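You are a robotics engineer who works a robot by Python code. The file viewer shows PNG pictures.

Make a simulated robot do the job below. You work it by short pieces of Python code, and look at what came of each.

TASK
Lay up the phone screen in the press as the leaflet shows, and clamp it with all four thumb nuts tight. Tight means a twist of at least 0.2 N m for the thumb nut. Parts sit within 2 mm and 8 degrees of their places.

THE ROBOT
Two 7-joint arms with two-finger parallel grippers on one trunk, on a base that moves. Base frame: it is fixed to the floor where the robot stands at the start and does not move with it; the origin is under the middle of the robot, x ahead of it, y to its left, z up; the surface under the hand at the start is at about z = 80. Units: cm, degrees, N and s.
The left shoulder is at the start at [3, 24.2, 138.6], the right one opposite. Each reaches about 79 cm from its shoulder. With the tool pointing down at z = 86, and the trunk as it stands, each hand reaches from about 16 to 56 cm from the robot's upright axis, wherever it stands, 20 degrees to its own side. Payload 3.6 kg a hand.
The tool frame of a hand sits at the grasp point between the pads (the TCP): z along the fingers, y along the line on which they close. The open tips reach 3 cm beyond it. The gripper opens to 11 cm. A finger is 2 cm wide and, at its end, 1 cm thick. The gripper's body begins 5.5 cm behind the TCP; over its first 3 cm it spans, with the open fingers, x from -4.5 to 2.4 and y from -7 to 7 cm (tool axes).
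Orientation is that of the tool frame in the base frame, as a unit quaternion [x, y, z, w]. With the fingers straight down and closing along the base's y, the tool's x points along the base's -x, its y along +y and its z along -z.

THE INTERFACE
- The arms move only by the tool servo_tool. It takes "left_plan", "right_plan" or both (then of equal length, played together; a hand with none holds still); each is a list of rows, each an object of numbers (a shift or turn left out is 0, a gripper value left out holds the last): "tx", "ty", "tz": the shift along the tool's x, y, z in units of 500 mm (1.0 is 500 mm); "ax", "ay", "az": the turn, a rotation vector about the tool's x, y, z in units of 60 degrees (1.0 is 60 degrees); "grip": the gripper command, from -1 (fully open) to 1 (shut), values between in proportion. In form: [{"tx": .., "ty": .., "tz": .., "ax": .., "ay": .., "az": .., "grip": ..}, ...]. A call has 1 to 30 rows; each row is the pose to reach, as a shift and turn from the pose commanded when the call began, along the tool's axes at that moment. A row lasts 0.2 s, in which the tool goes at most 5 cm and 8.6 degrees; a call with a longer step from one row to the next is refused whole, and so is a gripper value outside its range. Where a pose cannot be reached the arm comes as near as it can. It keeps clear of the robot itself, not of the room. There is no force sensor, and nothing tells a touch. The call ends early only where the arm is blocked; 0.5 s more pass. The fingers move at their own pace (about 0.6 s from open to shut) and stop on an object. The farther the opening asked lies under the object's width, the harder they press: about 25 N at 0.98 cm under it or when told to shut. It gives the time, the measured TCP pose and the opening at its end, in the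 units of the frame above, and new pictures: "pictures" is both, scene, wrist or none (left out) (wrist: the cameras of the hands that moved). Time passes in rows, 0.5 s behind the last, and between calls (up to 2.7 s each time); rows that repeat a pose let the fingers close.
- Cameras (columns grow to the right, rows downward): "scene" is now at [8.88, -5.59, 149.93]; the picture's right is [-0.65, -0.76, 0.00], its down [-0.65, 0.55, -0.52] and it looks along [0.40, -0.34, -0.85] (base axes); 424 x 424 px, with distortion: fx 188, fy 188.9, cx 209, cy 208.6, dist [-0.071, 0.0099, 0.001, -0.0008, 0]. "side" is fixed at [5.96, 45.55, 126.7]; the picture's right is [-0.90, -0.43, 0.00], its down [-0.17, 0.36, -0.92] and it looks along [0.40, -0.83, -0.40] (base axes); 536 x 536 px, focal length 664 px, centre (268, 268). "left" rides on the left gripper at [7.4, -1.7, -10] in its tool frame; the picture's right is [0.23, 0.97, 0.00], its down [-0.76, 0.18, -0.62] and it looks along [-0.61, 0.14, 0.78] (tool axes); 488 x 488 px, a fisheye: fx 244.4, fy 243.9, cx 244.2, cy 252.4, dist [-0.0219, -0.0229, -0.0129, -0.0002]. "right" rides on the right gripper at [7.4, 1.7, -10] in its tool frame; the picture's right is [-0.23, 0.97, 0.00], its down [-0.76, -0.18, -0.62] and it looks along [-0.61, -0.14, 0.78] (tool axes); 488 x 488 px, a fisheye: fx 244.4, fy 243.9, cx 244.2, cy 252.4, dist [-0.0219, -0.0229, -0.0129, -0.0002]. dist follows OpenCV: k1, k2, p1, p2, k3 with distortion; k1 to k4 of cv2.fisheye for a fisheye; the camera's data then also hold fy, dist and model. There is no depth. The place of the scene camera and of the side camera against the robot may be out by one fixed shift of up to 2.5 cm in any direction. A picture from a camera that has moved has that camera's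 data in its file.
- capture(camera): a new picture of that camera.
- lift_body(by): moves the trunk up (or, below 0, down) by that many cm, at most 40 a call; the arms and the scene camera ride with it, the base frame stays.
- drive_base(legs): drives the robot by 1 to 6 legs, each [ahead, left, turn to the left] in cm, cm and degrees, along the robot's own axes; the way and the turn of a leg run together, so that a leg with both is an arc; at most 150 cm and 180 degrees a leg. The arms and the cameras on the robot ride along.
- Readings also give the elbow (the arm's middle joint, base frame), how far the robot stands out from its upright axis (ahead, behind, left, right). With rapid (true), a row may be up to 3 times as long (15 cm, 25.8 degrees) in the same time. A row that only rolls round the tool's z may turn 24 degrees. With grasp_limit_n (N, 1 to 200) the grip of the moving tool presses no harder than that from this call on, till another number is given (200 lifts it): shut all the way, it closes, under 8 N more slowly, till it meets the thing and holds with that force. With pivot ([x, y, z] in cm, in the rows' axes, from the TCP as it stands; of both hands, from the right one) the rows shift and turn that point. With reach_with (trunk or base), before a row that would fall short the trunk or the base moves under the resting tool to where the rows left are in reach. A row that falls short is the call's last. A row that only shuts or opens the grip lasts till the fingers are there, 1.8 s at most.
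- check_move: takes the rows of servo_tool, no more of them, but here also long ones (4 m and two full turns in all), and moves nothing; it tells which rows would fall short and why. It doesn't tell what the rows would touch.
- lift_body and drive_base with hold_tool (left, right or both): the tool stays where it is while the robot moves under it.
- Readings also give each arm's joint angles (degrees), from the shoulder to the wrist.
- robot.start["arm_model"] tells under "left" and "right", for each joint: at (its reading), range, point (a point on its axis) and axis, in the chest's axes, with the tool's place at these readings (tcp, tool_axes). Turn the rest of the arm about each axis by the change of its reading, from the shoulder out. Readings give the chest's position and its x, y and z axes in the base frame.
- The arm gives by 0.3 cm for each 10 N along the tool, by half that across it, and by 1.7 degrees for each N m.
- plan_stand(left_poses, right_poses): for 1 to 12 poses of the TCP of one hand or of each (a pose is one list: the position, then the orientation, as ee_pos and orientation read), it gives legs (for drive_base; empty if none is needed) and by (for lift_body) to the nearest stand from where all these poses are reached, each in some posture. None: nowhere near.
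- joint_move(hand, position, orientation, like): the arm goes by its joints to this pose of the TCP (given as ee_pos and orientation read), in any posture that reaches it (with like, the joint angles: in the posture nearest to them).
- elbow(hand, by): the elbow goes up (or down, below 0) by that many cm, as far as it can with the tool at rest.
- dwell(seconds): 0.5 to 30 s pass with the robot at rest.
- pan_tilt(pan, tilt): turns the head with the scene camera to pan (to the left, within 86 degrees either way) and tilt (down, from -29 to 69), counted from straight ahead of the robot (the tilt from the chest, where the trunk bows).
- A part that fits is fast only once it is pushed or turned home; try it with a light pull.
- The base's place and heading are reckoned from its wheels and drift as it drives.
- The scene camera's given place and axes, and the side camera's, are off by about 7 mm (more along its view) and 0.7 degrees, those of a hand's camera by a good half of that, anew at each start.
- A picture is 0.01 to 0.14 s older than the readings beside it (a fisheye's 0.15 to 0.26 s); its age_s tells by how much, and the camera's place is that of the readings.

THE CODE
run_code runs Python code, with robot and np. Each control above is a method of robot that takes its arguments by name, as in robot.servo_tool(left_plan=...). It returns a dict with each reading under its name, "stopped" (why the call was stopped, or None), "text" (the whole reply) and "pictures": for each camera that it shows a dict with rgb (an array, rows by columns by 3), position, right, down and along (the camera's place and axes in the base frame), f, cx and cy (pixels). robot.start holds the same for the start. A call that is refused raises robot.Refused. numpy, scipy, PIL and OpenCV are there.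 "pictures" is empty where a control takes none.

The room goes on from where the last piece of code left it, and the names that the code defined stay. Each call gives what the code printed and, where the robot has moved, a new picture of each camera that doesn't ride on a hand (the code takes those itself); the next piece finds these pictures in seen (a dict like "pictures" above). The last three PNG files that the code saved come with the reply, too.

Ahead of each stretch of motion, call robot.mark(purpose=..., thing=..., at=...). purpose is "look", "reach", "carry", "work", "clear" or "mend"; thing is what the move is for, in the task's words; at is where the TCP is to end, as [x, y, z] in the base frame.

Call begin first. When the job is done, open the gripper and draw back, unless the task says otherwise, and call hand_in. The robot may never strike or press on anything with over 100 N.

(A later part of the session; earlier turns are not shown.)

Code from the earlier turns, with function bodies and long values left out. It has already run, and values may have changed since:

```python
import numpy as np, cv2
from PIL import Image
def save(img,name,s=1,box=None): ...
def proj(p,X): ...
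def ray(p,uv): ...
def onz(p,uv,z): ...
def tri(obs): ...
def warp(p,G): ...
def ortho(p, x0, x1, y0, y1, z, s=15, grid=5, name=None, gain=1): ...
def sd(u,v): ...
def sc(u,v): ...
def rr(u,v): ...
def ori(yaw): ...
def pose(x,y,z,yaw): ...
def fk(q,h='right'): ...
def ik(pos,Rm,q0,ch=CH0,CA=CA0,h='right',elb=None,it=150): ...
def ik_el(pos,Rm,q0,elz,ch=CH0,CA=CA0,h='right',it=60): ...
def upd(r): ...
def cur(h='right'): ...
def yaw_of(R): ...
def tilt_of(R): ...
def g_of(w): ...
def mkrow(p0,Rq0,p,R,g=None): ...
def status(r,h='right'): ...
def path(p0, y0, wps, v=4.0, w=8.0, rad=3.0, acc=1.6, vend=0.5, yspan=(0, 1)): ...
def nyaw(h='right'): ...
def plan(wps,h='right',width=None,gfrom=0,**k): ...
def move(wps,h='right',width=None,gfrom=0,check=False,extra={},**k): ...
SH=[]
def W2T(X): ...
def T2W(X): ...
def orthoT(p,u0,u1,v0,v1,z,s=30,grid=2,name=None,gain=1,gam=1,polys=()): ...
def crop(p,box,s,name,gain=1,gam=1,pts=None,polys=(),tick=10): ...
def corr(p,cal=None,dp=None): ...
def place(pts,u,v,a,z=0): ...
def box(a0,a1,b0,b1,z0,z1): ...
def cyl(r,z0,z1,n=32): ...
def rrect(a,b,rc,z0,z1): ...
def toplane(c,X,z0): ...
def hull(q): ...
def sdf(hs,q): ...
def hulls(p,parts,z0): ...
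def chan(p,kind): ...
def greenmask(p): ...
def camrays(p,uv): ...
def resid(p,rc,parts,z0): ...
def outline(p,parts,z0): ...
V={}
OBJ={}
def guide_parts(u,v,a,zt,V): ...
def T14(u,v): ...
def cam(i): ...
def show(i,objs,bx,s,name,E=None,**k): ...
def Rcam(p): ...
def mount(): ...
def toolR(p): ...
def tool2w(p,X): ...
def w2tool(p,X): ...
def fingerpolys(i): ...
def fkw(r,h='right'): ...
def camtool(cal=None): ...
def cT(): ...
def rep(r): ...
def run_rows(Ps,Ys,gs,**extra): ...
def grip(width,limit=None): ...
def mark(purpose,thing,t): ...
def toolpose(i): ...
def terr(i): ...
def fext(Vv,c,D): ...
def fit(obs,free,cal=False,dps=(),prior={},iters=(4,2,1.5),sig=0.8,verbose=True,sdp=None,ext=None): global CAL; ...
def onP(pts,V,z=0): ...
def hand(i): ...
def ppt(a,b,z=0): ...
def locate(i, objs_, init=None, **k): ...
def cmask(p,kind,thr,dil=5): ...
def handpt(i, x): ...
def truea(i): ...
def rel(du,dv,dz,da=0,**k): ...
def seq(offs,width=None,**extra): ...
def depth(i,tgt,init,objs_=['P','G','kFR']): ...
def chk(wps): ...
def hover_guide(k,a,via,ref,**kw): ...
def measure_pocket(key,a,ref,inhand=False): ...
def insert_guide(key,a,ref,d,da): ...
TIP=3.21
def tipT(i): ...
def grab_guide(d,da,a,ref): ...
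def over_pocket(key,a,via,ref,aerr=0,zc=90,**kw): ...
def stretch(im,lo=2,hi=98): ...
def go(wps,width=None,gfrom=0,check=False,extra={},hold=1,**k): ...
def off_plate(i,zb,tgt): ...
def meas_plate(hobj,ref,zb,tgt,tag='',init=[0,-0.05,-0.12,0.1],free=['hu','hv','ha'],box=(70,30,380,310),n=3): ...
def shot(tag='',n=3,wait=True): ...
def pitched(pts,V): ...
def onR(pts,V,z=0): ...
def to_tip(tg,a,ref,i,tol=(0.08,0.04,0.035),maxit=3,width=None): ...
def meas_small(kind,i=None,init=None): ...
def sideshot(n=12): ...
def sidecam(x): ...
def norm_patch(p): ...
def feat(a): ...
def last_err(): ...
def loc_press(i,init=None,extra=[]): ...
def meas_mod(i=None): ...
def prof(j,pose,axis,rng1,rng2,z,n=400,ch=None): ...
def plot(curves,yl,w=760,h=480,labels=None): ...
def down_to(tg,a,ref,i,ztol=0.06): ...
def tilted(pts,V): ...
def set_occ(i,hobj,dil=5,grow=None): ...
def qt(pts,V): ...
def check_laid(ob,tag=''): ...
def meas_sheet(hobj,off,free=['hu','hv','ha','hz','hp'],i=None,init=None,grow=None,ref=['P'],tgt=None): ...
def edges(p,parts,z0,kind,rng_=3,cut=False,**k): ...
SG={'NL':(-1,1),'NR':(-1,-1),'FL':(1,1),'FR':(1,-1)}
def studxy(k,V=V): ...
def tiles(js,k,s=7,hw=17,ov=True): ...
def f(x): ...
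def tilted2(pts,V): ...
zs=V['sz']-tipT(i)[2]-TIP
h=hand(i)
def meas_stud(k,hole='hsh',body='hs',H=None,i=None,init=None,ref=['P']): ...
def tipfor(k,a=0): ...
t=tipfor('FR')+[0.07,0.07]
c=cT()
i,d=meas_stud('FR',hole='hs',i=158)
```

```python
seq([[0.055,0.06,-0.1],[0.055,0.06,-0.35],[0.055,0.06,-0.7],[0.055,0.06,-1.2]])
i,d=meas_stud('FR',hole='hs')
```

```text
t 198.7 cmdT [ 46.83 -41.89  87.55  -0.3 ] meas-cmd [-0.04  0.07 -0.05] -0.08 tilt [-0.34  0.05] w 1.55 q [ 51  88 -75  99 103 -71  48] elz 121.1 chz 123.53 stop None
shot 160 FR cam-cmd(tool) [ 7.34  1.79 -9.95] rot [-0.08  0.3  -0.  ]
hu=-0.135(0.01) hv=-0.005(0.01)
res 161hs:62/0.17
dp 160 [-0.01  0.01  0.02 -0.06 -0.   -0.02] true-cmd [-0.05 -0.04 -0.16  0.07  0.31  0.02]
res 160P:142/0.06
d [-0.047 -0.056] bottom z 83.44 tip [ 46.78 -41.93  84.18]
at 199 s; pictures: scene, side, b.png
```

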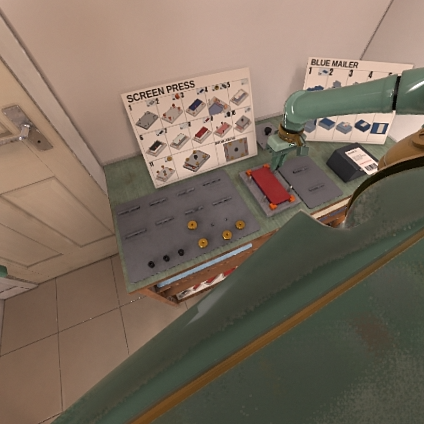

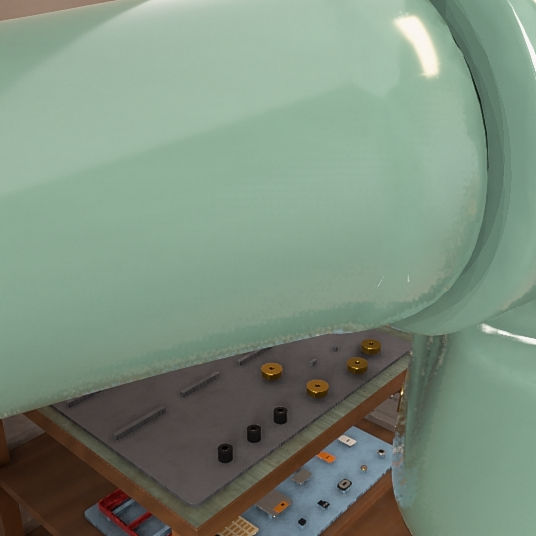

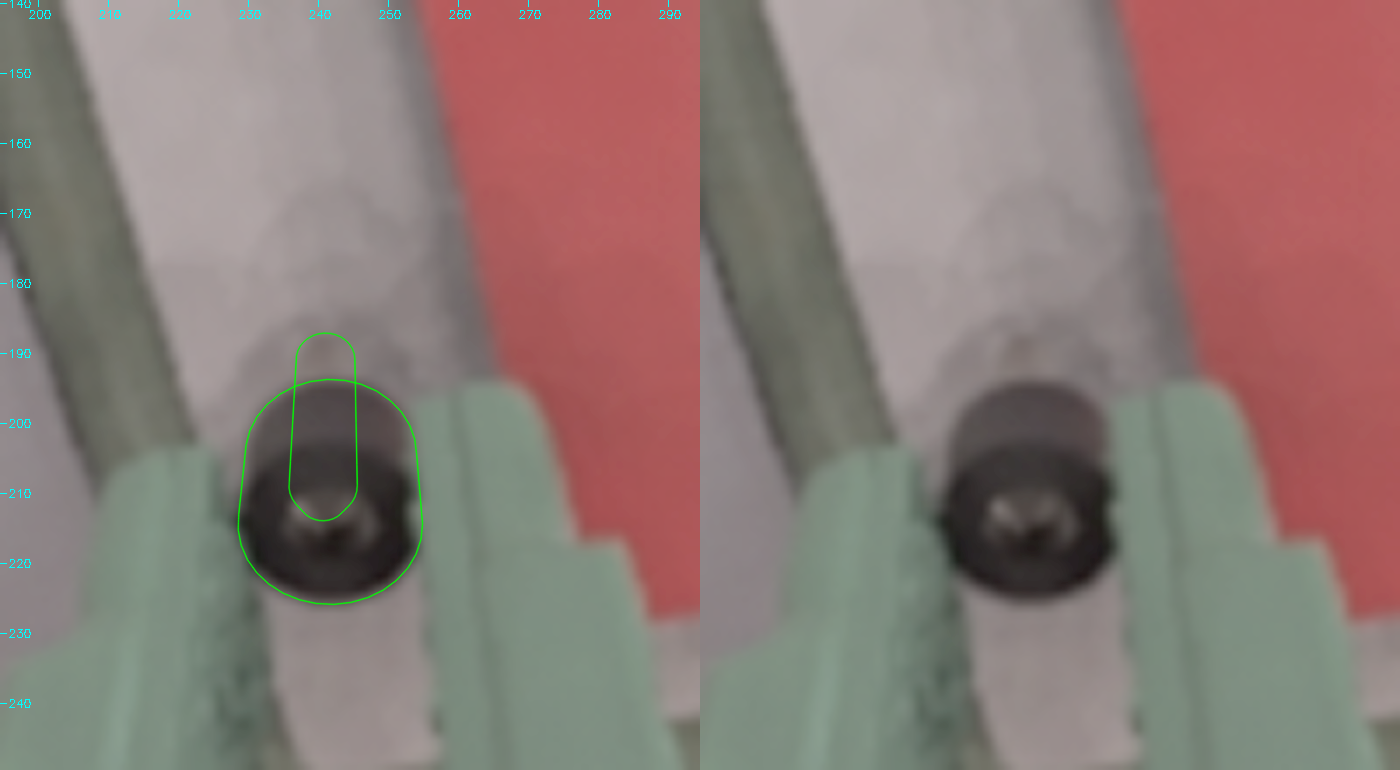

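```python
seq([[-0.03,-0.04,-0.5],[-0.03,-0.04,-1.05],[-0.03,-0.04,-1.42]])
mark('clear','spacer',cT())
grip(3.0,200)
i=shot('FR spacer laid',n=6);locate(i,['P'],init=last_err())
for k in SG:
    V.update({'z'+k:V['Pz']+1.35,'u'+k:studxy(k)[0],'v'+k:studxy(k)[1]})
    OBJ['p'+k]=(lambda V,k=k:[place(cyl(V['sr'],-V['sH'],0),V['u'+k],V['v'+k],0,V['z'+k])],82,'dark',{'thr':0.008,'step':1.5})
fit([(i,'pFR')],['zFR'],iters=(4,2,1.5));print(tipT(i))
show(i,['pFR','tFR'],(190,140,300,250),8,'b.png',gam=0.6)
```

```text
t 200.1 cmdT [ 46.8  -41.93  86.13  -0.3 ] meas-cmd [-0.04 -0.02 -0.07] 0.16 tilt [-0.45  0.06] w 1.55 q [ 50  87 -76  97 102 -69  46] elz 120.64 chz 123.53 stop None
t 200.7 cmdT [ 46.8  -41.93  86.13  -0.3 ] meas-cmd [-0.09  0.11 -0.12] 0.03 tilt [-0.45  0.06] w 3.06 q [ 49  87 -76  97 102 -69  47] elz 120.64 chz 123.53 stop None
shot 162 FR spacer laid cam-cmd(tool) [  7.48   1.83 -10.04] rot [-0.02  0.3  -0.13]
dp 162 [-0.05 -0.01 -0.09  0.03 -0.12 -0.14] true-cmd [-0.07 -0.09 -0.18 -0.03  0.28  0.04]
res 162P:150/0.07
zFR=82.716(0.03)
res 162pFR:51/0.40
[ 46.72246301 -42.02206907  82.73507607]
at 201 s; pictures: scene, side, b.png
```

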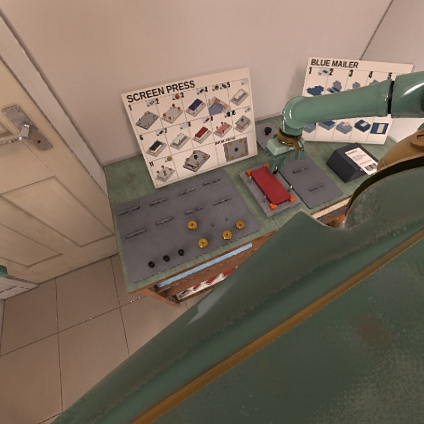

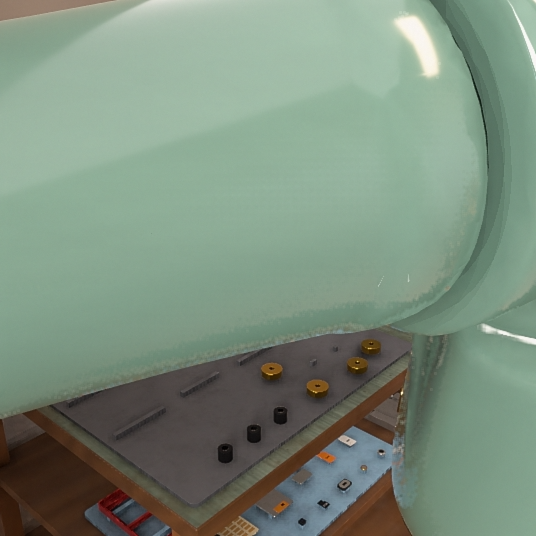

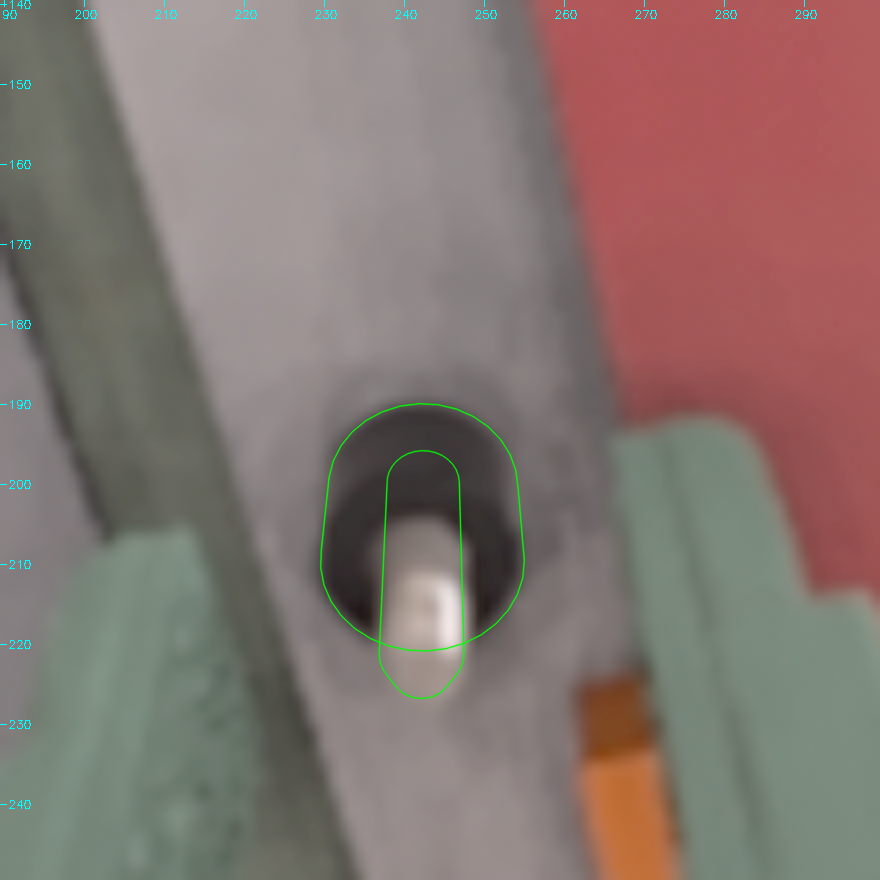

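```python
def hover_sp(n):
    s='s%d'%n;u,v=V[s+'u'],V[s+'v'];c=cT()
    mark('reach','spacer',[u,v,84.3])
    go([[c[0],c[1],89.4,c[3]],[u+0.5,v-2.5,88.6,-0.3],[u+0.05,v-0.05,85.6,-0.3]],width=3.0,hold=0)
    i=shot(s+' hover',n=6)
    locate(i,REF,init=[-0.08,0.05,-0.15,0]);print(tipT(i),truea(i))
    show(i,REF,(60,10,460,330),3,'a.png',gam=0.7);return i
REF=['s0','s1','s2','n0','n1']
i=hover_sp(2)
```

```text
t 204.7 cmdT [32.6  -0.77 85.6  -0.3 ] meas-cmd [ 0.09  0.07 -0.12] 0.03 tilt [-0.47 -0.05] w 3.06 q [  58   32  -89  120   88 -109  139] elz 106.14 chz 123.68 stop None
shot 163 s2 hover cam-cmd(tool) [ 7.19  1.86 -9.99] rot [-0.09  0.41 -0.05]
dp 163 [ 0.03  0.02  0.07 -0.14  0.08 -0.1 ] true-cmd [-0.03  0.1  -0.22  0.12  0.44  0.12]
res 163s0:58/0.10 163s1:51/0.08 163s2:58/0.15 163n1:77/0.20
[32.56106937 -0.67243106 82.17069628] -0.18373097548381523
at 205 s; pictures: scene, side, a.png
```

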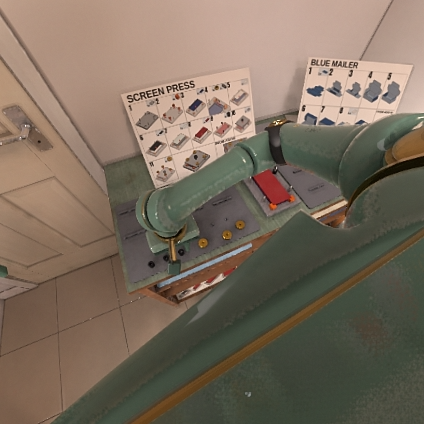

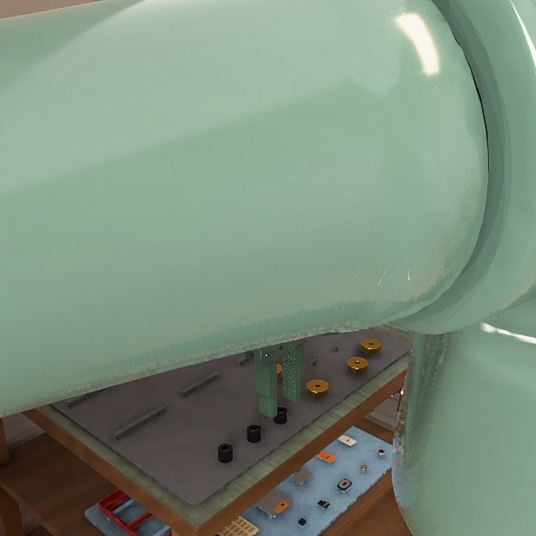

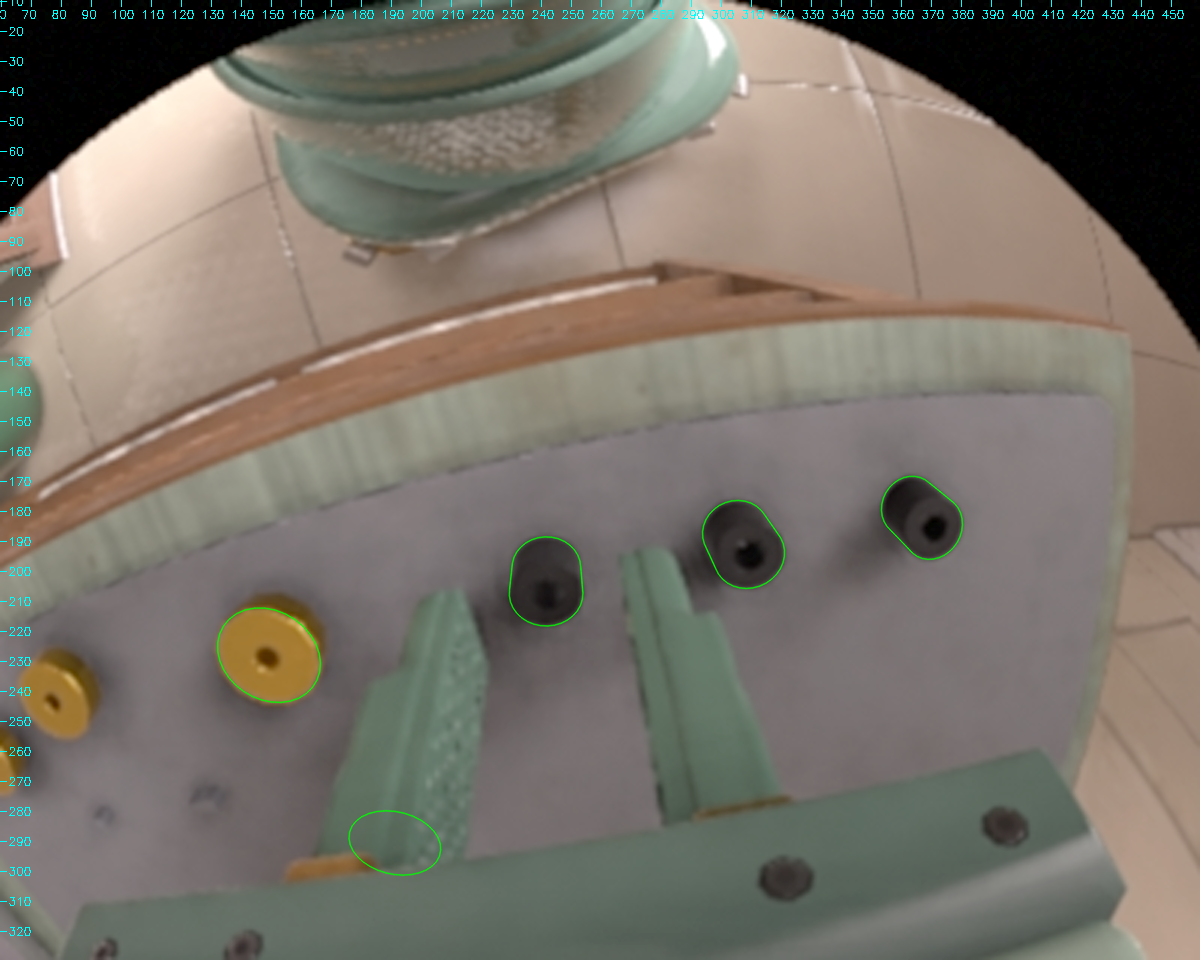

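```python
def grab_sp(n,i,ref):
    s='s%d'%n;d=np.array([V[s+'u'],V[s+'v'],80.92])-tipT(i)
    rel(d[0],d[1],d[2],0,hold=0)
    i=shot(s+' down',n=5);locate(i,ref,init=last_err(),verbose=2);t=tipT(i)
    V.update(hu=V[s+'u']-t[0],hv=V[s+'v']-t[1],hz=V['sz']-t[2]-TIP,hp=0);print('tip',np.round(t,2),'hu,hv,hz',V['hu'],V['hv'],V['hz'])
    assert abs(V['hu'])<0.35 and abs(V['hv'])<0.35
    r=grip(0,7);assert 1.45<r['right_width']<1.65
    V['hv']=0.01
    i=shot(s+' gripped',n=5);fit([(hand(i),'hs')],['hu','hv'],iters=(2,1.5));return i
def carry_sp(k):
    t=tipfor(k)+[0.08,0.06];c=cT();zb=V['hz']-V['sH']
    mark('carry','spacer',[t[0],t[1],86.1]);zh=V['sT']+0.3-zb+0.13
    go([[c[0],c[1],88.5,c[3]],[t[0]-0.5,t[1]+4,zh+1.8,-0.3],[t[0],t[1],zh+1.4,-0.3],[t[0],t[1],zh,-0.3]],hold=0)
    return meas_stud(k,hole='hs',init=[-0.08,-0.06,-0.13,0])
i=grab_sp(2,i,['s0','s1','s2','n1'])
i,d=carry_sp('FL')
```

```text
t 205.8 cmdT [32.58 -0.82 84.35 -0.3 ] meas-cmd [-0.05  0.13  0.  ] 0.03 tilt [-0.47 -0.05] w 3.06 q [  57   32  -89  119   86 -108  137] elz 105.64 chz 123.67 stop None
shot 164 s2 down cam-cmd(tool) [ 7.26  1.83 -9.97] rot [ 0.    0.38 -0.12]
dp 164 [ 0.09 -0.   -0.02 -0.18  0.09 -0.05] true-cmd [-0.13  0.06 -0.18  0.09  0.4   0.09]
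tip [32.45 -0.76 80.96] hu,hv,hz 0.09740172636689692 0.03653312527008279 -2.6004773656971087
t 207.7 cmdT [32.58 -0.82 84.35 -0.3 ] meas-cmd [-0.03  0.09  0.03] 0.03 tilt [-0.15 -0.21] w 1.55 q [  57   32  -89  119   86 -108  138] elz 105.64 chz 123.68 stop None
shot 165 s2 gripped cam-cmd(tool) [ 7.5   1.86 -9.93] rot [ 0.07  0.05 -0.08]
hu=0.095(0.01) hv=0.003(0.01)
res 166hs:59/0.18
t 211.0 cmdT [ 46.66 -31.26  88.68  -0.3 ] meas-cmd [-0.03 -0.04 -0.09] 0.16 tilt [-0.23  0.03] w 1.54 q [ 55  80 -75 110  98 -82  71] elz 118.62 chz 123.67 stop None
shot 167 FL cam-cmd(tool) [ 7.56  1.72 -9.91] rot [-0.    0.07 -0.12]
hu=0.101(0.01) hv=0.010(0.01)
res 168hs:58/0.23
dp 167 [ 0.01 -0.06 -0.02  0.05 -0.05 -0.08] true-cmd [-0.1  -0.13 -0.23  0.02  0.01  0.1 ]
res 167P:155/0.11
d [0.016 0.065] bottom z 84.54 tip [ 46.56 -31.39  85.24]
at 212 s; pictures: scene, side, b.png
```

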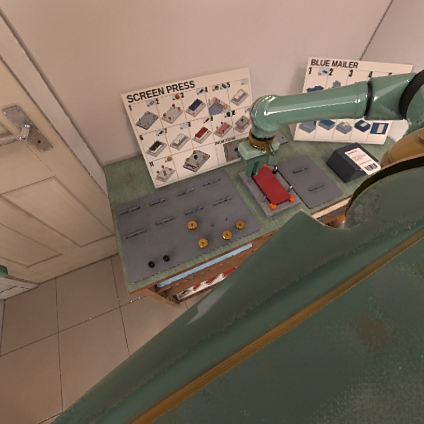

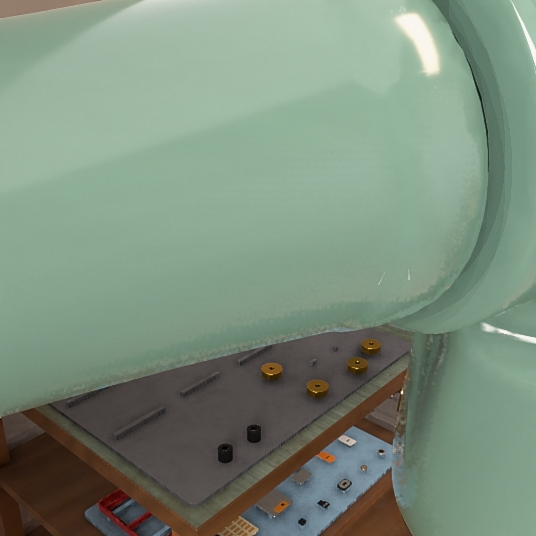

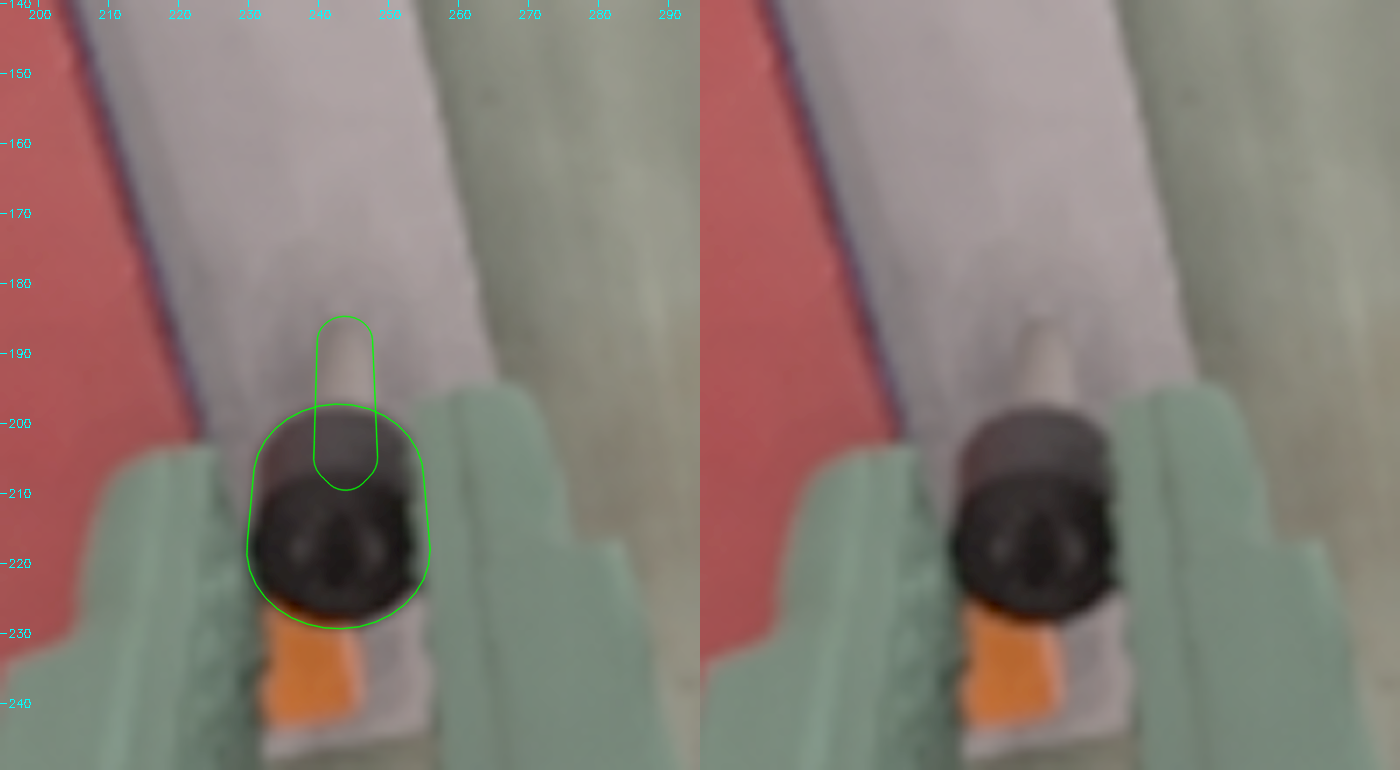

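```python
def slide_sp(k,i,d):
    c=0.45*d-[0.015,0.01];z0=tipT(i)[2];h0=V['hu']
    seq([[c[0],c[1],-0.15],[c[0],c[1],-0.45],[c[0],c[1],-0.85]])
    i,d=meas_stud(k,hole='hs');assert abs(V['hu']-h0)<0.08 and abs(terr(i)[2]+0.15)<0.17
    dz=82.78-tipT(i)[2];c=0.5*d
    seq([[c[0],c[1],dz*0.35],[c[0],c[1],dz*0.75],[c[0],c[1],dz]])
    mark('clear','spacer',cT());grip(3.0,200)
    i=shot(k+' spacer laid',n=6);locate(i,['P'],init=last_err())
    fit([(i,'p'+k)],['z'+k],iters=(4,2,1.5));print(tipT(i))
    show(i,['p'+k,'t'+k],(190,140,300,250),8,'a.png',gam=0.6);return i
i=slide_sp('FL',i,d)
```

```text
t 212.5 cmdT [ 46.65 -31.24  87.83  -0.3 ] meas-cmd [ 0.03 -0.05  0.05] 0.03 tilt [-0.21  0.15] w 1.54 q [ 54  79 -75 109  97 -80  71] elz 118.36 chz 123.67 stop None
shot 169 FL cam-cmd(tool) [ 7.45  1.8  -9.95] rot [-0.05 -0.04 -0.11]
hu=0.099(0.01) hv=0.010(0.01)
res 170hs:58/0.20
dp 169 [ 0.   -0.   -0.   -0.04 -0.04 -0.05] true-cmd [-0.05 -0.06 -0.15  0.05 -0.04  0.11]
res 169P:116/0.10
d [-0.022 -0.031] bottom z 83.77 tip [ 46.6  -31.29  84.47]
t 213.9 cmdT [ 46.64 -31.25  86.14  -0.3 ] meas-cmd [-0.1   0.05 -0.12] 0.16 tilt [-0.21  0.14] w 1.54 q [ 53  78 -76 108  94 -78  70] elz 117.69 chz 123.68 stop None
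t 214.5 cmdT [ 46.64 -31.25  86.14  -0.3 ] meas-cmd [-0.08  0.01  0.11] 0.16 tilt [-0.23  0.03] w 2.93 q [ 53  78 -76 107  94 -78  70] elz 117.69 chz 123.68 stop None
shot 171 FL spacer laid cam-cmd(tool) [  7.35   1.7  -10.07] rot [ 0.04  0.05 -0.09]
dp 171 [ 0.03 -0.06 -0.02 -0.06  0.01 -0.16] true-cmd [-0.01 -0.12 -0.15  0.    0.    0.07]
res 171P:120/0.11
zFL=82.660(0.03)
res 171pFL:52/0.25
[ 46.62570492 -31.37673303  82.78166725]
at 215 s; pictures: scene, side, b.png, a.png
```

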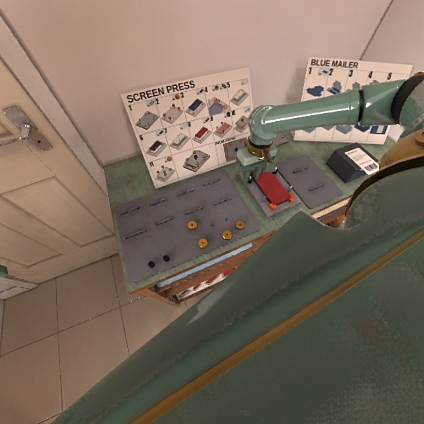

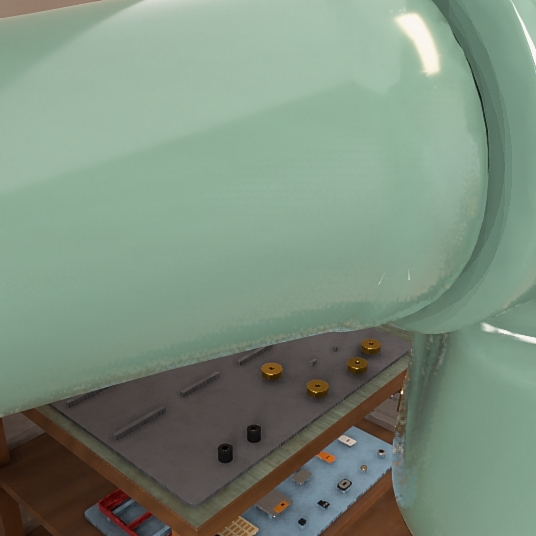

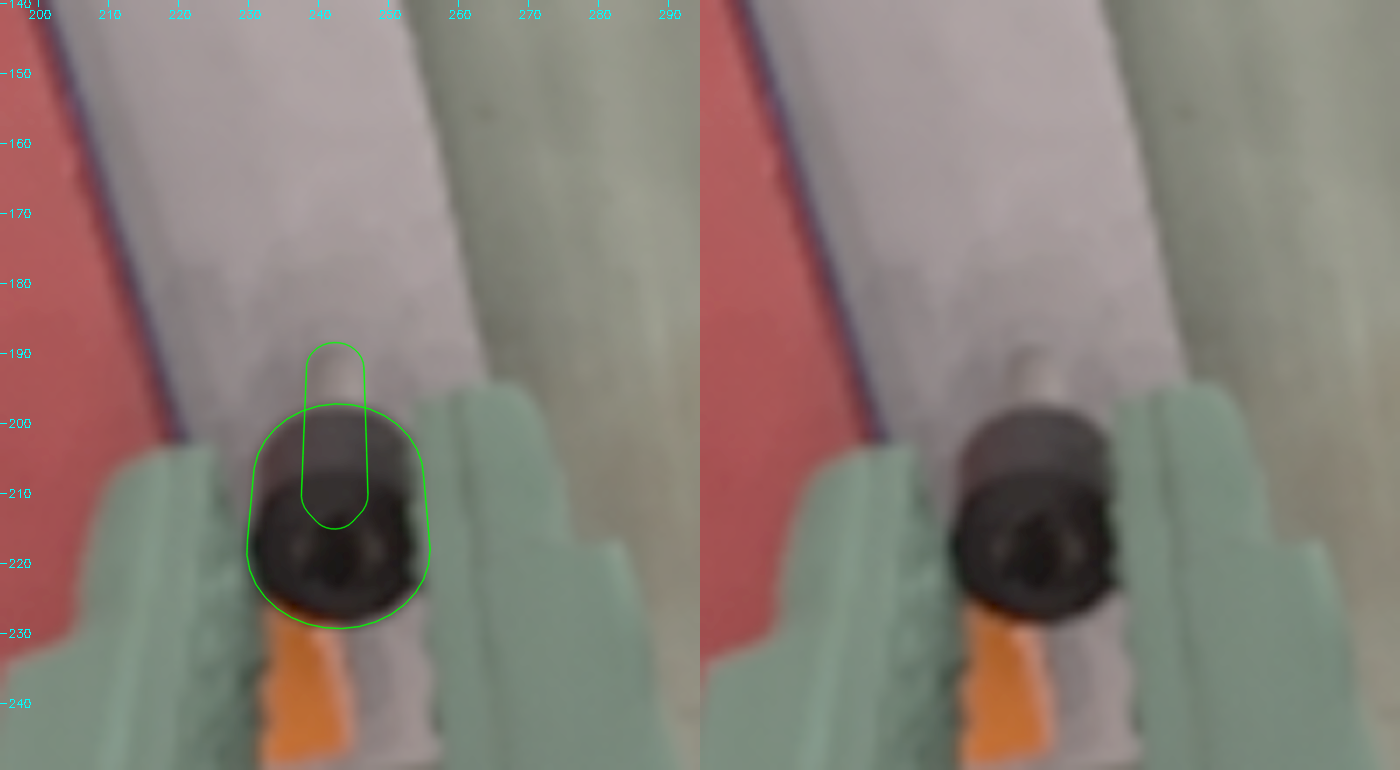

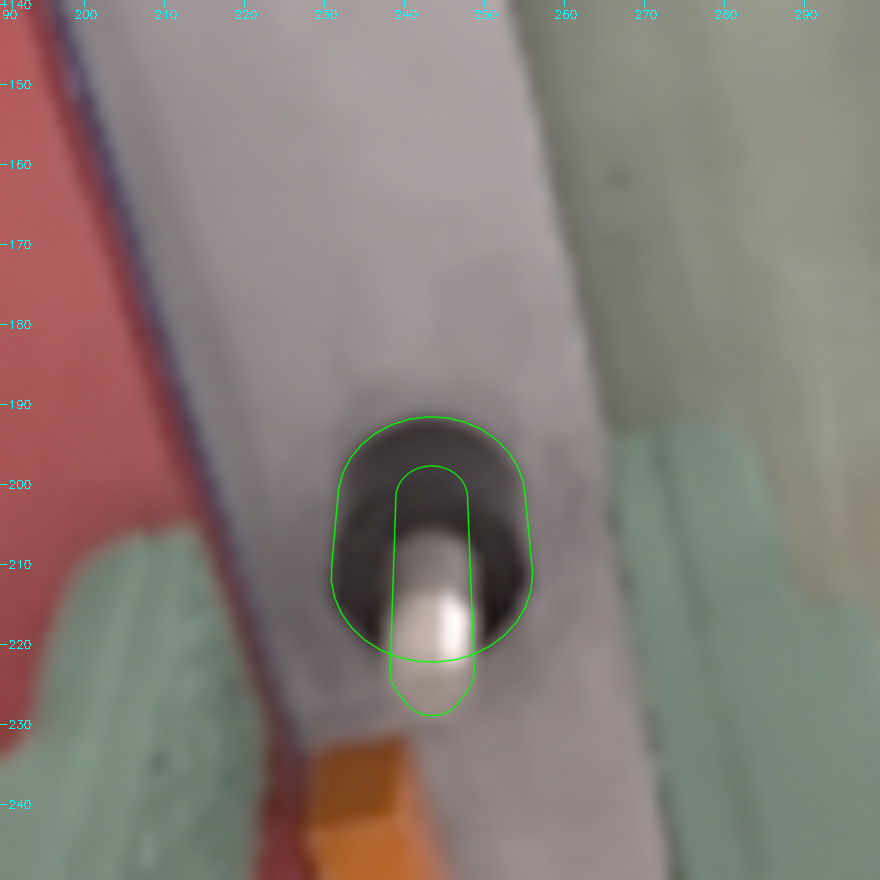

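```python
REF=['s0','s1','n1']
i=hover_sp(1)
assert np.abs(terr(i)[:3]).max()<0.4
i=grab_sp(1,i,REF)
i,d=carry_sp('NR')
```

```text
t 218.0 cmdT [32.62  3.64 85.6  -0.3 ] meas-cmd [0.08 0.13 0.02] 0.16 tilt [-0.24 -0.08] w 2.93 q [  60   24  -89  114   90 -110  141] elz 106.01 chz 123.68 stop None
shot 172 s1 hover cam-cmd(tool) [ 7.26  1.74 -9.93] rot [-0.03  0.11  0.02]
dp 172 [ 0.02  0.03  0.17 -0.13  0.12 -0.02] true-cmd [-0.04 -0.01 -0.15  0.05  0.14  0.15]
res 172s0:55/0.12 172s1:58/0.16 172n1:67/0.12
[32.58371254  3.62966152 82.23625923] -0.1502397474401569
t 219.2 cmdT [32.61  3.69 84.28 -0.3 ] meas-cmd [ 0.07 -0.02  0.08] 0.16 tilt [-0.23  0.03] w 2.93 q [  58   24  -90  112   88 -109  139] elz 105.51 chz 123.68 stop None
shot 173 s1 down cam-cmd(tool) [  7.47   1.71 -10.07] rot [ 0.04  0.06 -0.04]
dp 173 [ 0.07 -0.01  0.08  0.01  0.08 -0.09] true-cmd [-0.08 -0.03 -0.08  0.04  0.07  0.12]
tip [32.53  3.66 81.  ] hu,hv,hz 0.04289778884982809 0.026324151231511994 -2.6354618809763
t 221.1 cmdT [32.61  3.69 84.28 -0.3 ] meas-cmd [ 0.03 -0.    0.1 ] 0.16 tilt [-0.36 -0.07] w 1.56 q [  58   24  -90  112   88 -109  140] elz 105.37 chz 123.67 stop None
shot 174 s1 gripped cam-cmd(tool) [  7.46   1.75 -10.04] rot [ 0.12  0.16 -0.03]
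hu=0.101(0.01) hv=-0.002(0.01)
res 175hs:55/0.12
t 225.2 cmdT [ 37.57 -41.86  88.72  -0.3 ] meas-cmd [-0.08 -0.17  0.14] 0.16 tilt [-0.34  0.05] w 1.56 q [ 48 103 -83 118  94 -59  52] elz 126.71 chz 123.62 stop None
shot 176 NR cam-cmd(tool) [  7.44   1.67 -10.13] rot [ 0.18  0.15 -0.17]
hu=0.098(0.01) hv=0.004(0.01)
res 177hs:57/0.19
dp 176 [-0.01  0.04 -0.14 -0.05 -0.02 -0.09] true-cmd [-0.1  -0.22 -0.01 -0.2   0.18  0.03]
res 176P:121/0.12
d [0.026 0.155] bottom z 84.75 tip [ 37.47 -42.08  85.49]
at 226 s; pictures: scene, side, a.png, b.png
```

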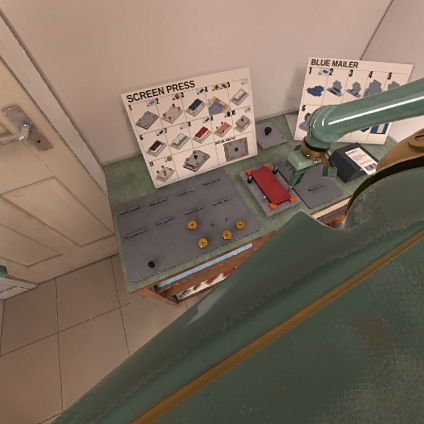

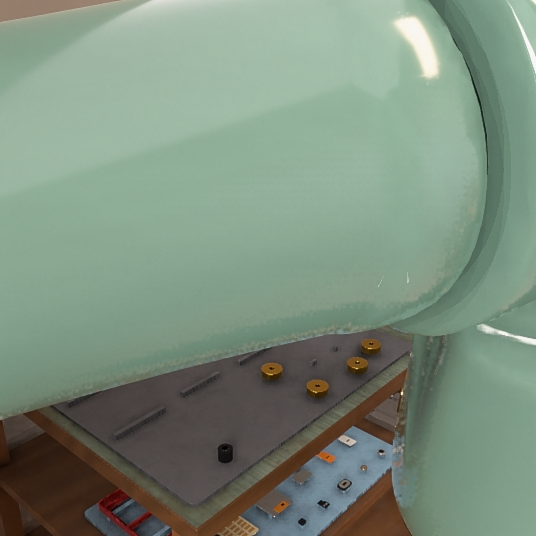

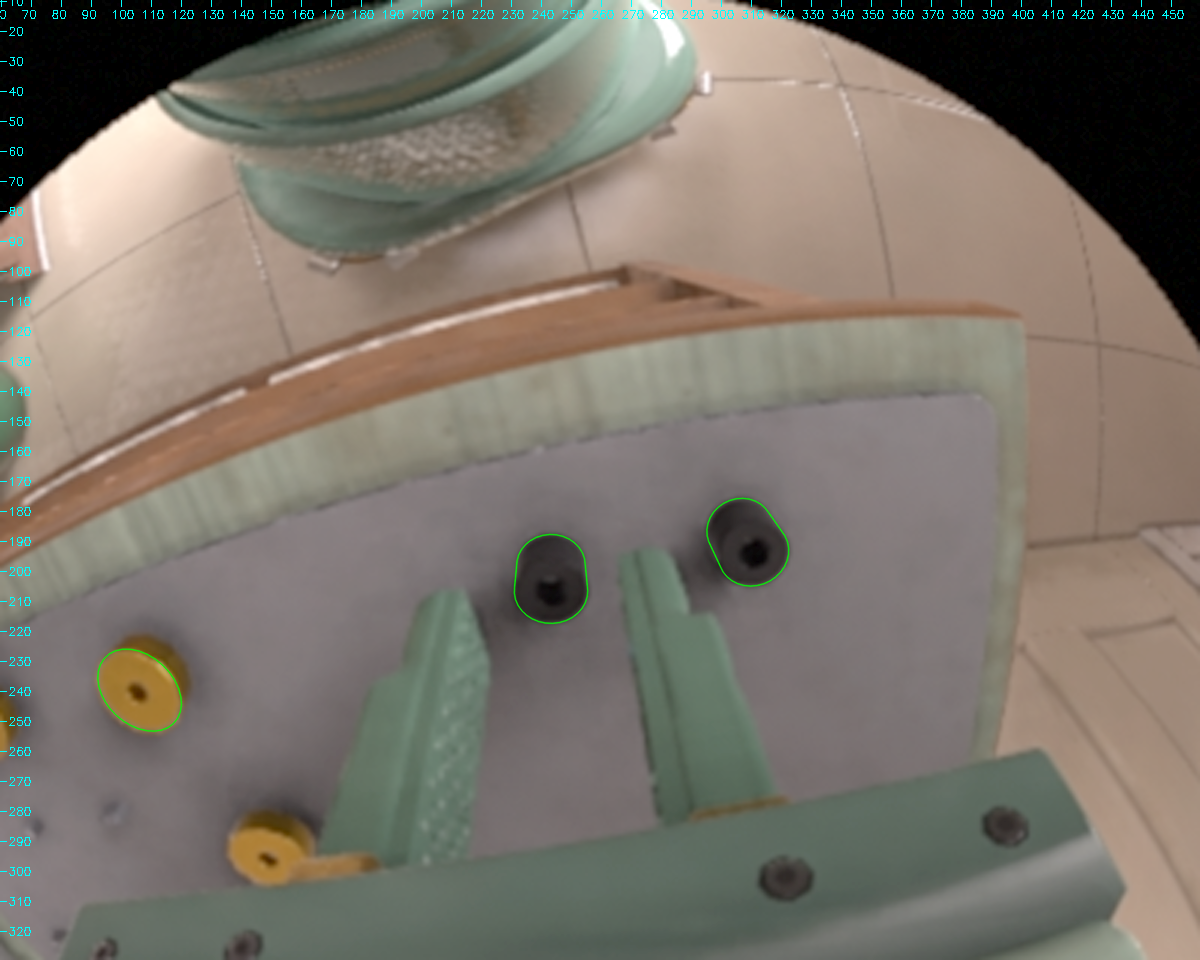

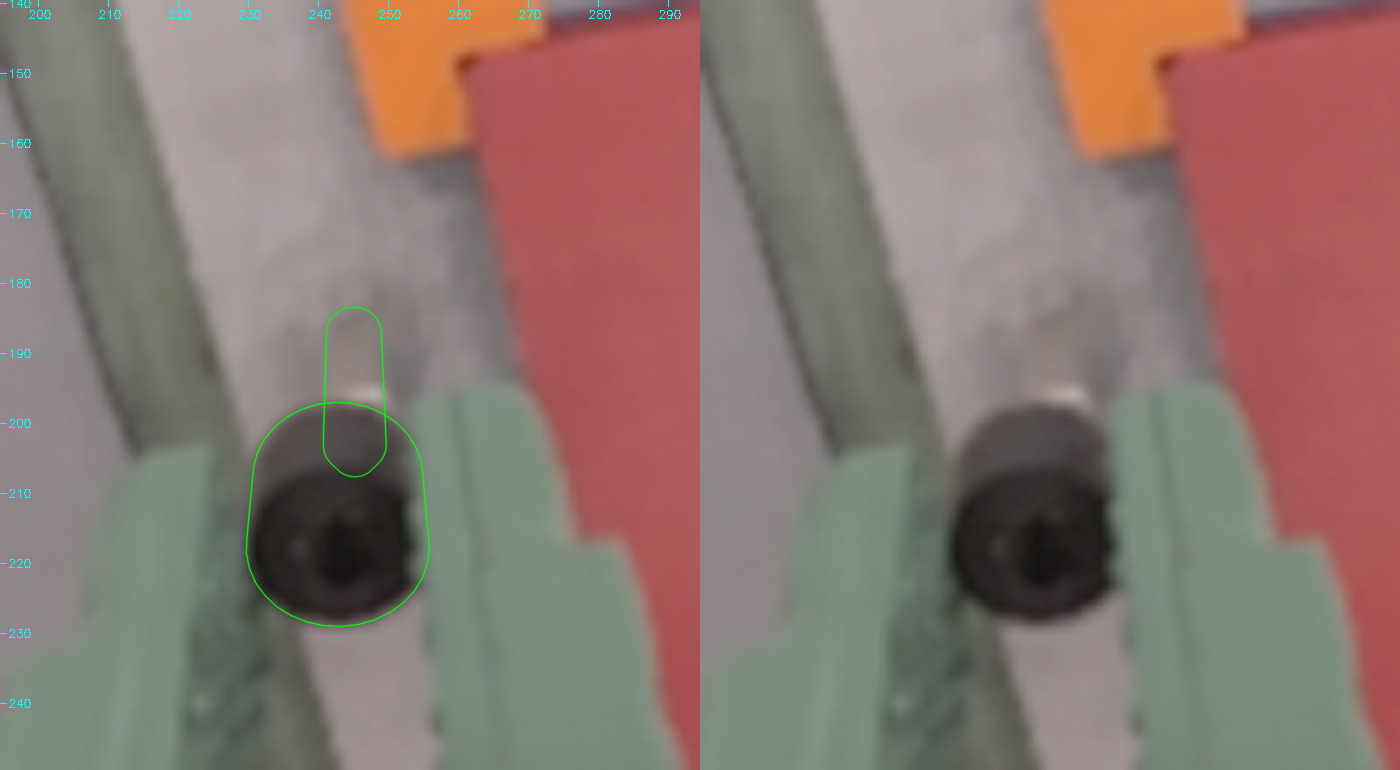

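```python
def slide_sp(k,i,d):
    c=d-[0.04,0.065];z0=tipT(i)[2];h0=V['hu']
    seq([[c[0],c[1],-0.1],[c[0],c[1],-0.4],[c[0],c[1],-0.85]])
    i,d=meas_stud(k,hole='hs');assert abs(V['hu']-h0)<0.08 and abs(terr(i)[2]+0.12)<0.17
    dz=82.78-tipT(i)[2];c=0.5*d
    seq([[c[0],c[1],dz*0.35],[c[0],c[1],dz*0.75],[c[0],c[1],dz]])
    mark('clear','spacer',cT());grip(3.0,200)
    i=shot(k+' spacer laid',n=6);locate(i,['P'],init=last_err())
    fit([(i,'p'+k)],['z'+k],iters=(4,2,1.5));print(tipT(i))
    show(i,['p'+k,'t'+k],(190,140,300,250),8,'a.png',gam=0.6);return i
i=slide_sp('NR',i,d)
```

```text
t 226.5 cmdT [ 37.56 -41.77  87.87  -0.3 ] meas-cmd [-0.03 -0.04 -0.07] 0.16 tilt [-0.34  0.05] w 1.56 q [ 48 101 -84 117  93 -58  52] elz 126.03 chz 123.62 stop None
shot 178 NR cam-cmd(tool) [  7.42   1.78 -10.04] rot [ 0.08  0.25 -0.04]
hu=0.101(0.01) hv=-0.000(0.01)
res 179hs:57/0.12
dp 178 [-0.02  0.02  0.01 -0.04 -0.02 -0.1 ] true-cmd [-0.1  -0.1  -0.13 -0.11  0.27  0.04]
res 178P:119/0.11
d [ 0.039 -0.048] bottom z 83.79 tip [ 37.45 -41.87  84.53]
t 228.0 cmdT [ 37.58 -41.79  86.12  -0.3 ] meas-cmd [ 0.12 -0.01 -0.12] 0.16 tilt [-0.23  0.03] w 1.56 q [ 46  99 -85 115  90 -55  52] elz 125.09 chz 123.62 stop None
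t 228.5 cmdT [ 37.58 -41.79  86.12  -0.3 ] meas-cmd [ 0.06 -0.04 -0.11] 0.16 tilt [-0.23  0.03] w 3.08 q [ 47  99 -85 115  90 -56  52] elz 125.09 chz 123.62 stop None
shot 180 NR spacer laid cam-cmd(tool) [ 7.41  1.73 -9.99] rot [ 0.05  0.12 -0.15]
dp 180 [-0.02  0.04 -0.15 -0.   -0.08 -0.08] true-cmd [-0.01 -0.17 -0.16 -0.08  0.15 -0.01]
res 180P:127/0.11
zNR=82.715(0.03)
res 180pNR:52/0.18
[ 37.56927327 -41.96086375  82.75233671]
at 229 s; pictures: scene, side, b.png, a.png
```

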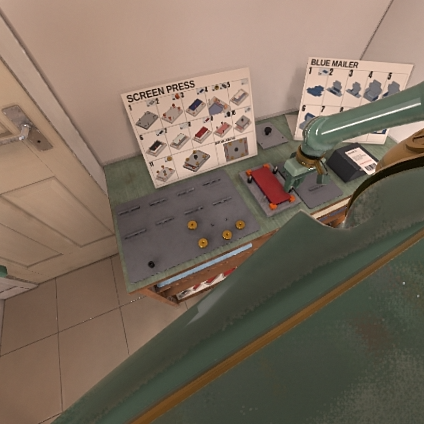

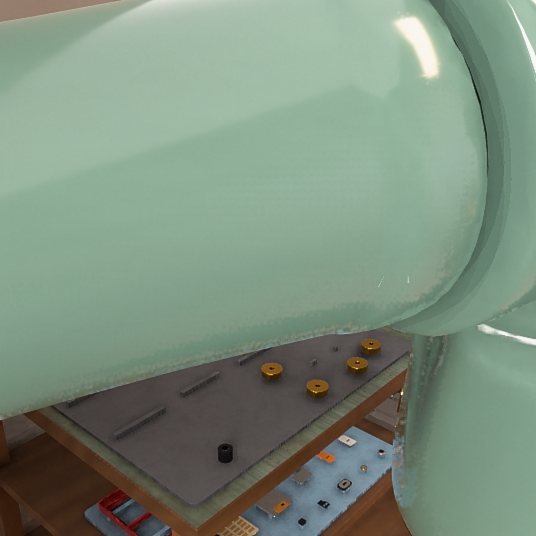

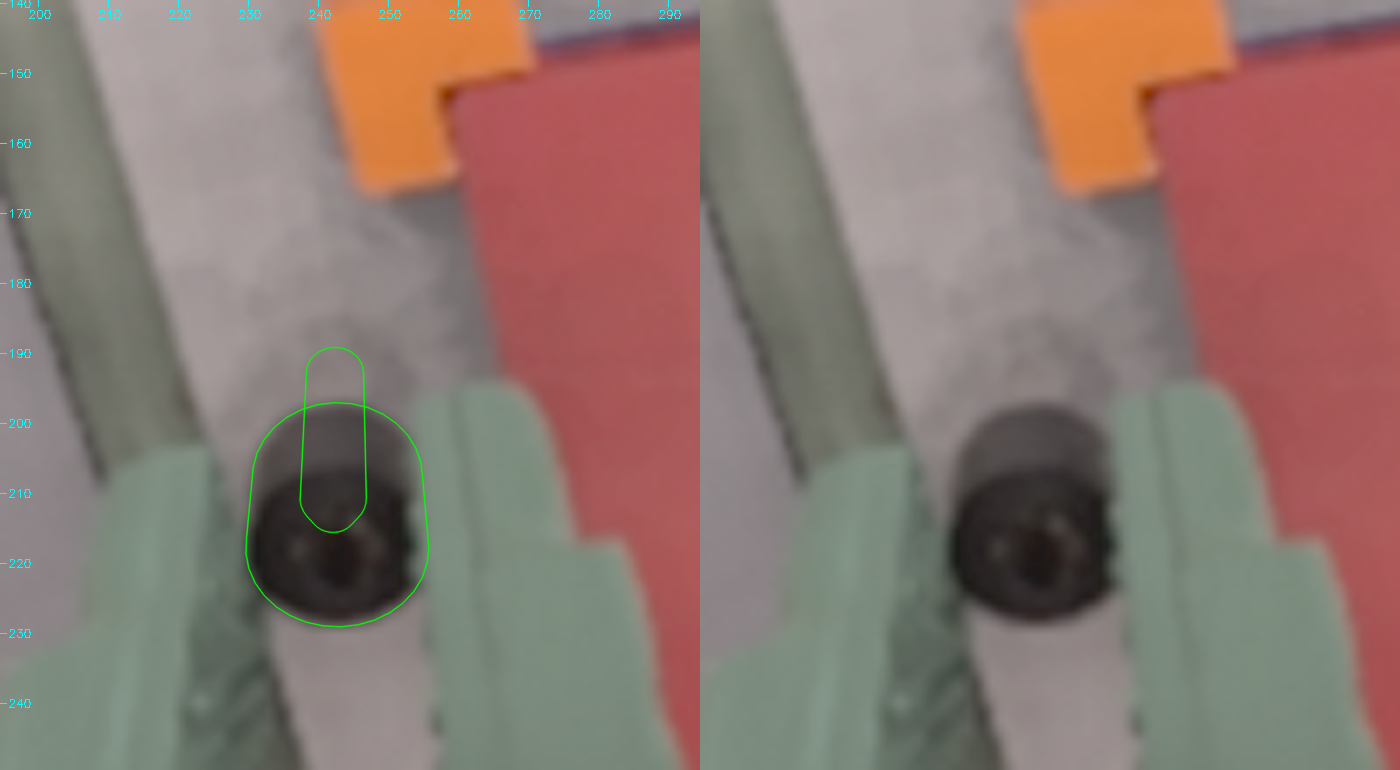

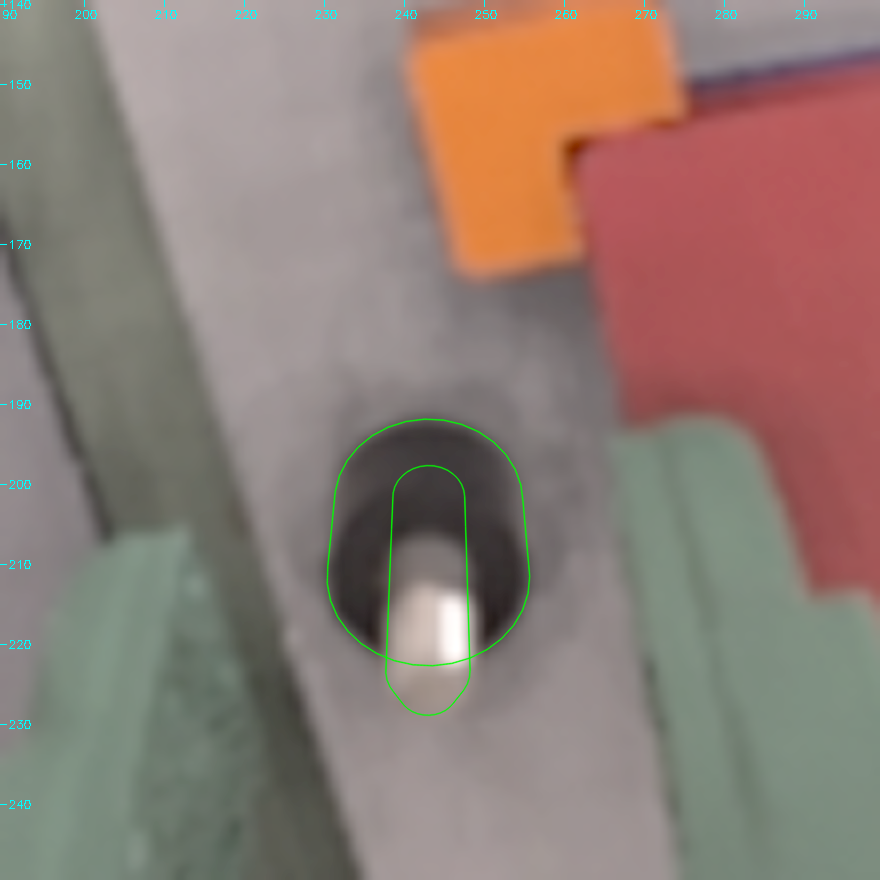

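```python
REF=['s0','n1','n0']
i=hover_sp(0)
assert np.abs(terr(i)[:3]).max()<0.4
i=grab_sp(0,i,REF)
i,d=carry_sp('NL')
```

```text
t 232.7 cmdT [32.64  8.05 85.6  -0.3 ] meas-cmd [0.03 0.04 0.07] 0.16 tilt [-0.24 -0.08] w 3.08 q [  62   16  -89  106   92 -111  142] elz 105.68 chz 123.59 stop None
shot 181 s0 hover cam-cmd(tool) [  7.35   1.86 -10.02] rot [ 0.01  0.21 -0.05]
dp 181 [ 0.01  0.02  0.08 -0.21  0.12 -0.07] true-cmd [-0.22  0.09 -0.12 -0.01  0.23  0.13]
res 181s0:59/0.12 181n1:58/0.16 181n0:39/0.15
[32.42201571  8.14147224 82.26851207] -0.17042908984651106
t 233.8 cmdT [32.81  8.01 84.25 -0.3 ] meas-cmd [-0.11  0.08 -0.  ] 0.16 tilt [-0.34  0.05] w 3.08 q [  60   16  -90  104   89 -109  139] elz 105.22 chz 123.59 stop None
shot 182 s0 down cam-cmd(tool) [ 7.47  1.81 -9.99] rot [-0.01  0.11 -0.04]
dp 182 [ 0.04 -0.01  0.07 -0.06  0.08 -0.01] true-cmd [-0.16  0.05 -0.09  0.05  0.11  0.12]
tip [32.65  8.06 80.95] hu,hv,hz -0.06351165102957168 0.03884462910496822 -2.590489703918215
t 235.7 cmdT [32.81  8.01 84.25 -0.3 ] meas-cmd [ 0.04 -0.03  0.01] 0.16 tilt [-0.34  0.05] w 1.55 q [  60   16  -90  104   89 -109  139] elz 105.15 chz 123.59 stop None
shot 183 s0 gripped cam-cmd(tool) [ 7.41  1.78 -9.95] rot [ 0.02  0.19 -0.04]
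hu=-0.069(0.01) hv=-0.017(0.01)
res 184hs:62/0.32
t 239.5 cmdT [ 37.82 -31.17  88.67  -0.3 ] meas-cmd [ 0.01 -0.1   0.06] 0.16 tilt [-0.23  0.03] w 1.54 q [ 51  91 -80 128  88 -74  79] elz 121.77 chz 123.59 stop None
shot 185 NL cam-cmd(tool) [  7.35   1.73 -10.04] rot [-0.11  0.21 -0.15]
hu=-0.061(0.01) hv=-0.003(0.01)
res 186hs:63/0.21
dp 185 [ 0.    0.02  0.05 -0.04 -0.05 -0.02] true-cmd [-0.01 -0.11 -0.06  0.11  0.23  0.2 ]
res 185P:92/0.14
d [-0.07   0.035] bottom z 84.71 tip [ 37.81 -31.28  85.4 ]
at 240 s; pictures: scene, side, a.png, b.png
```

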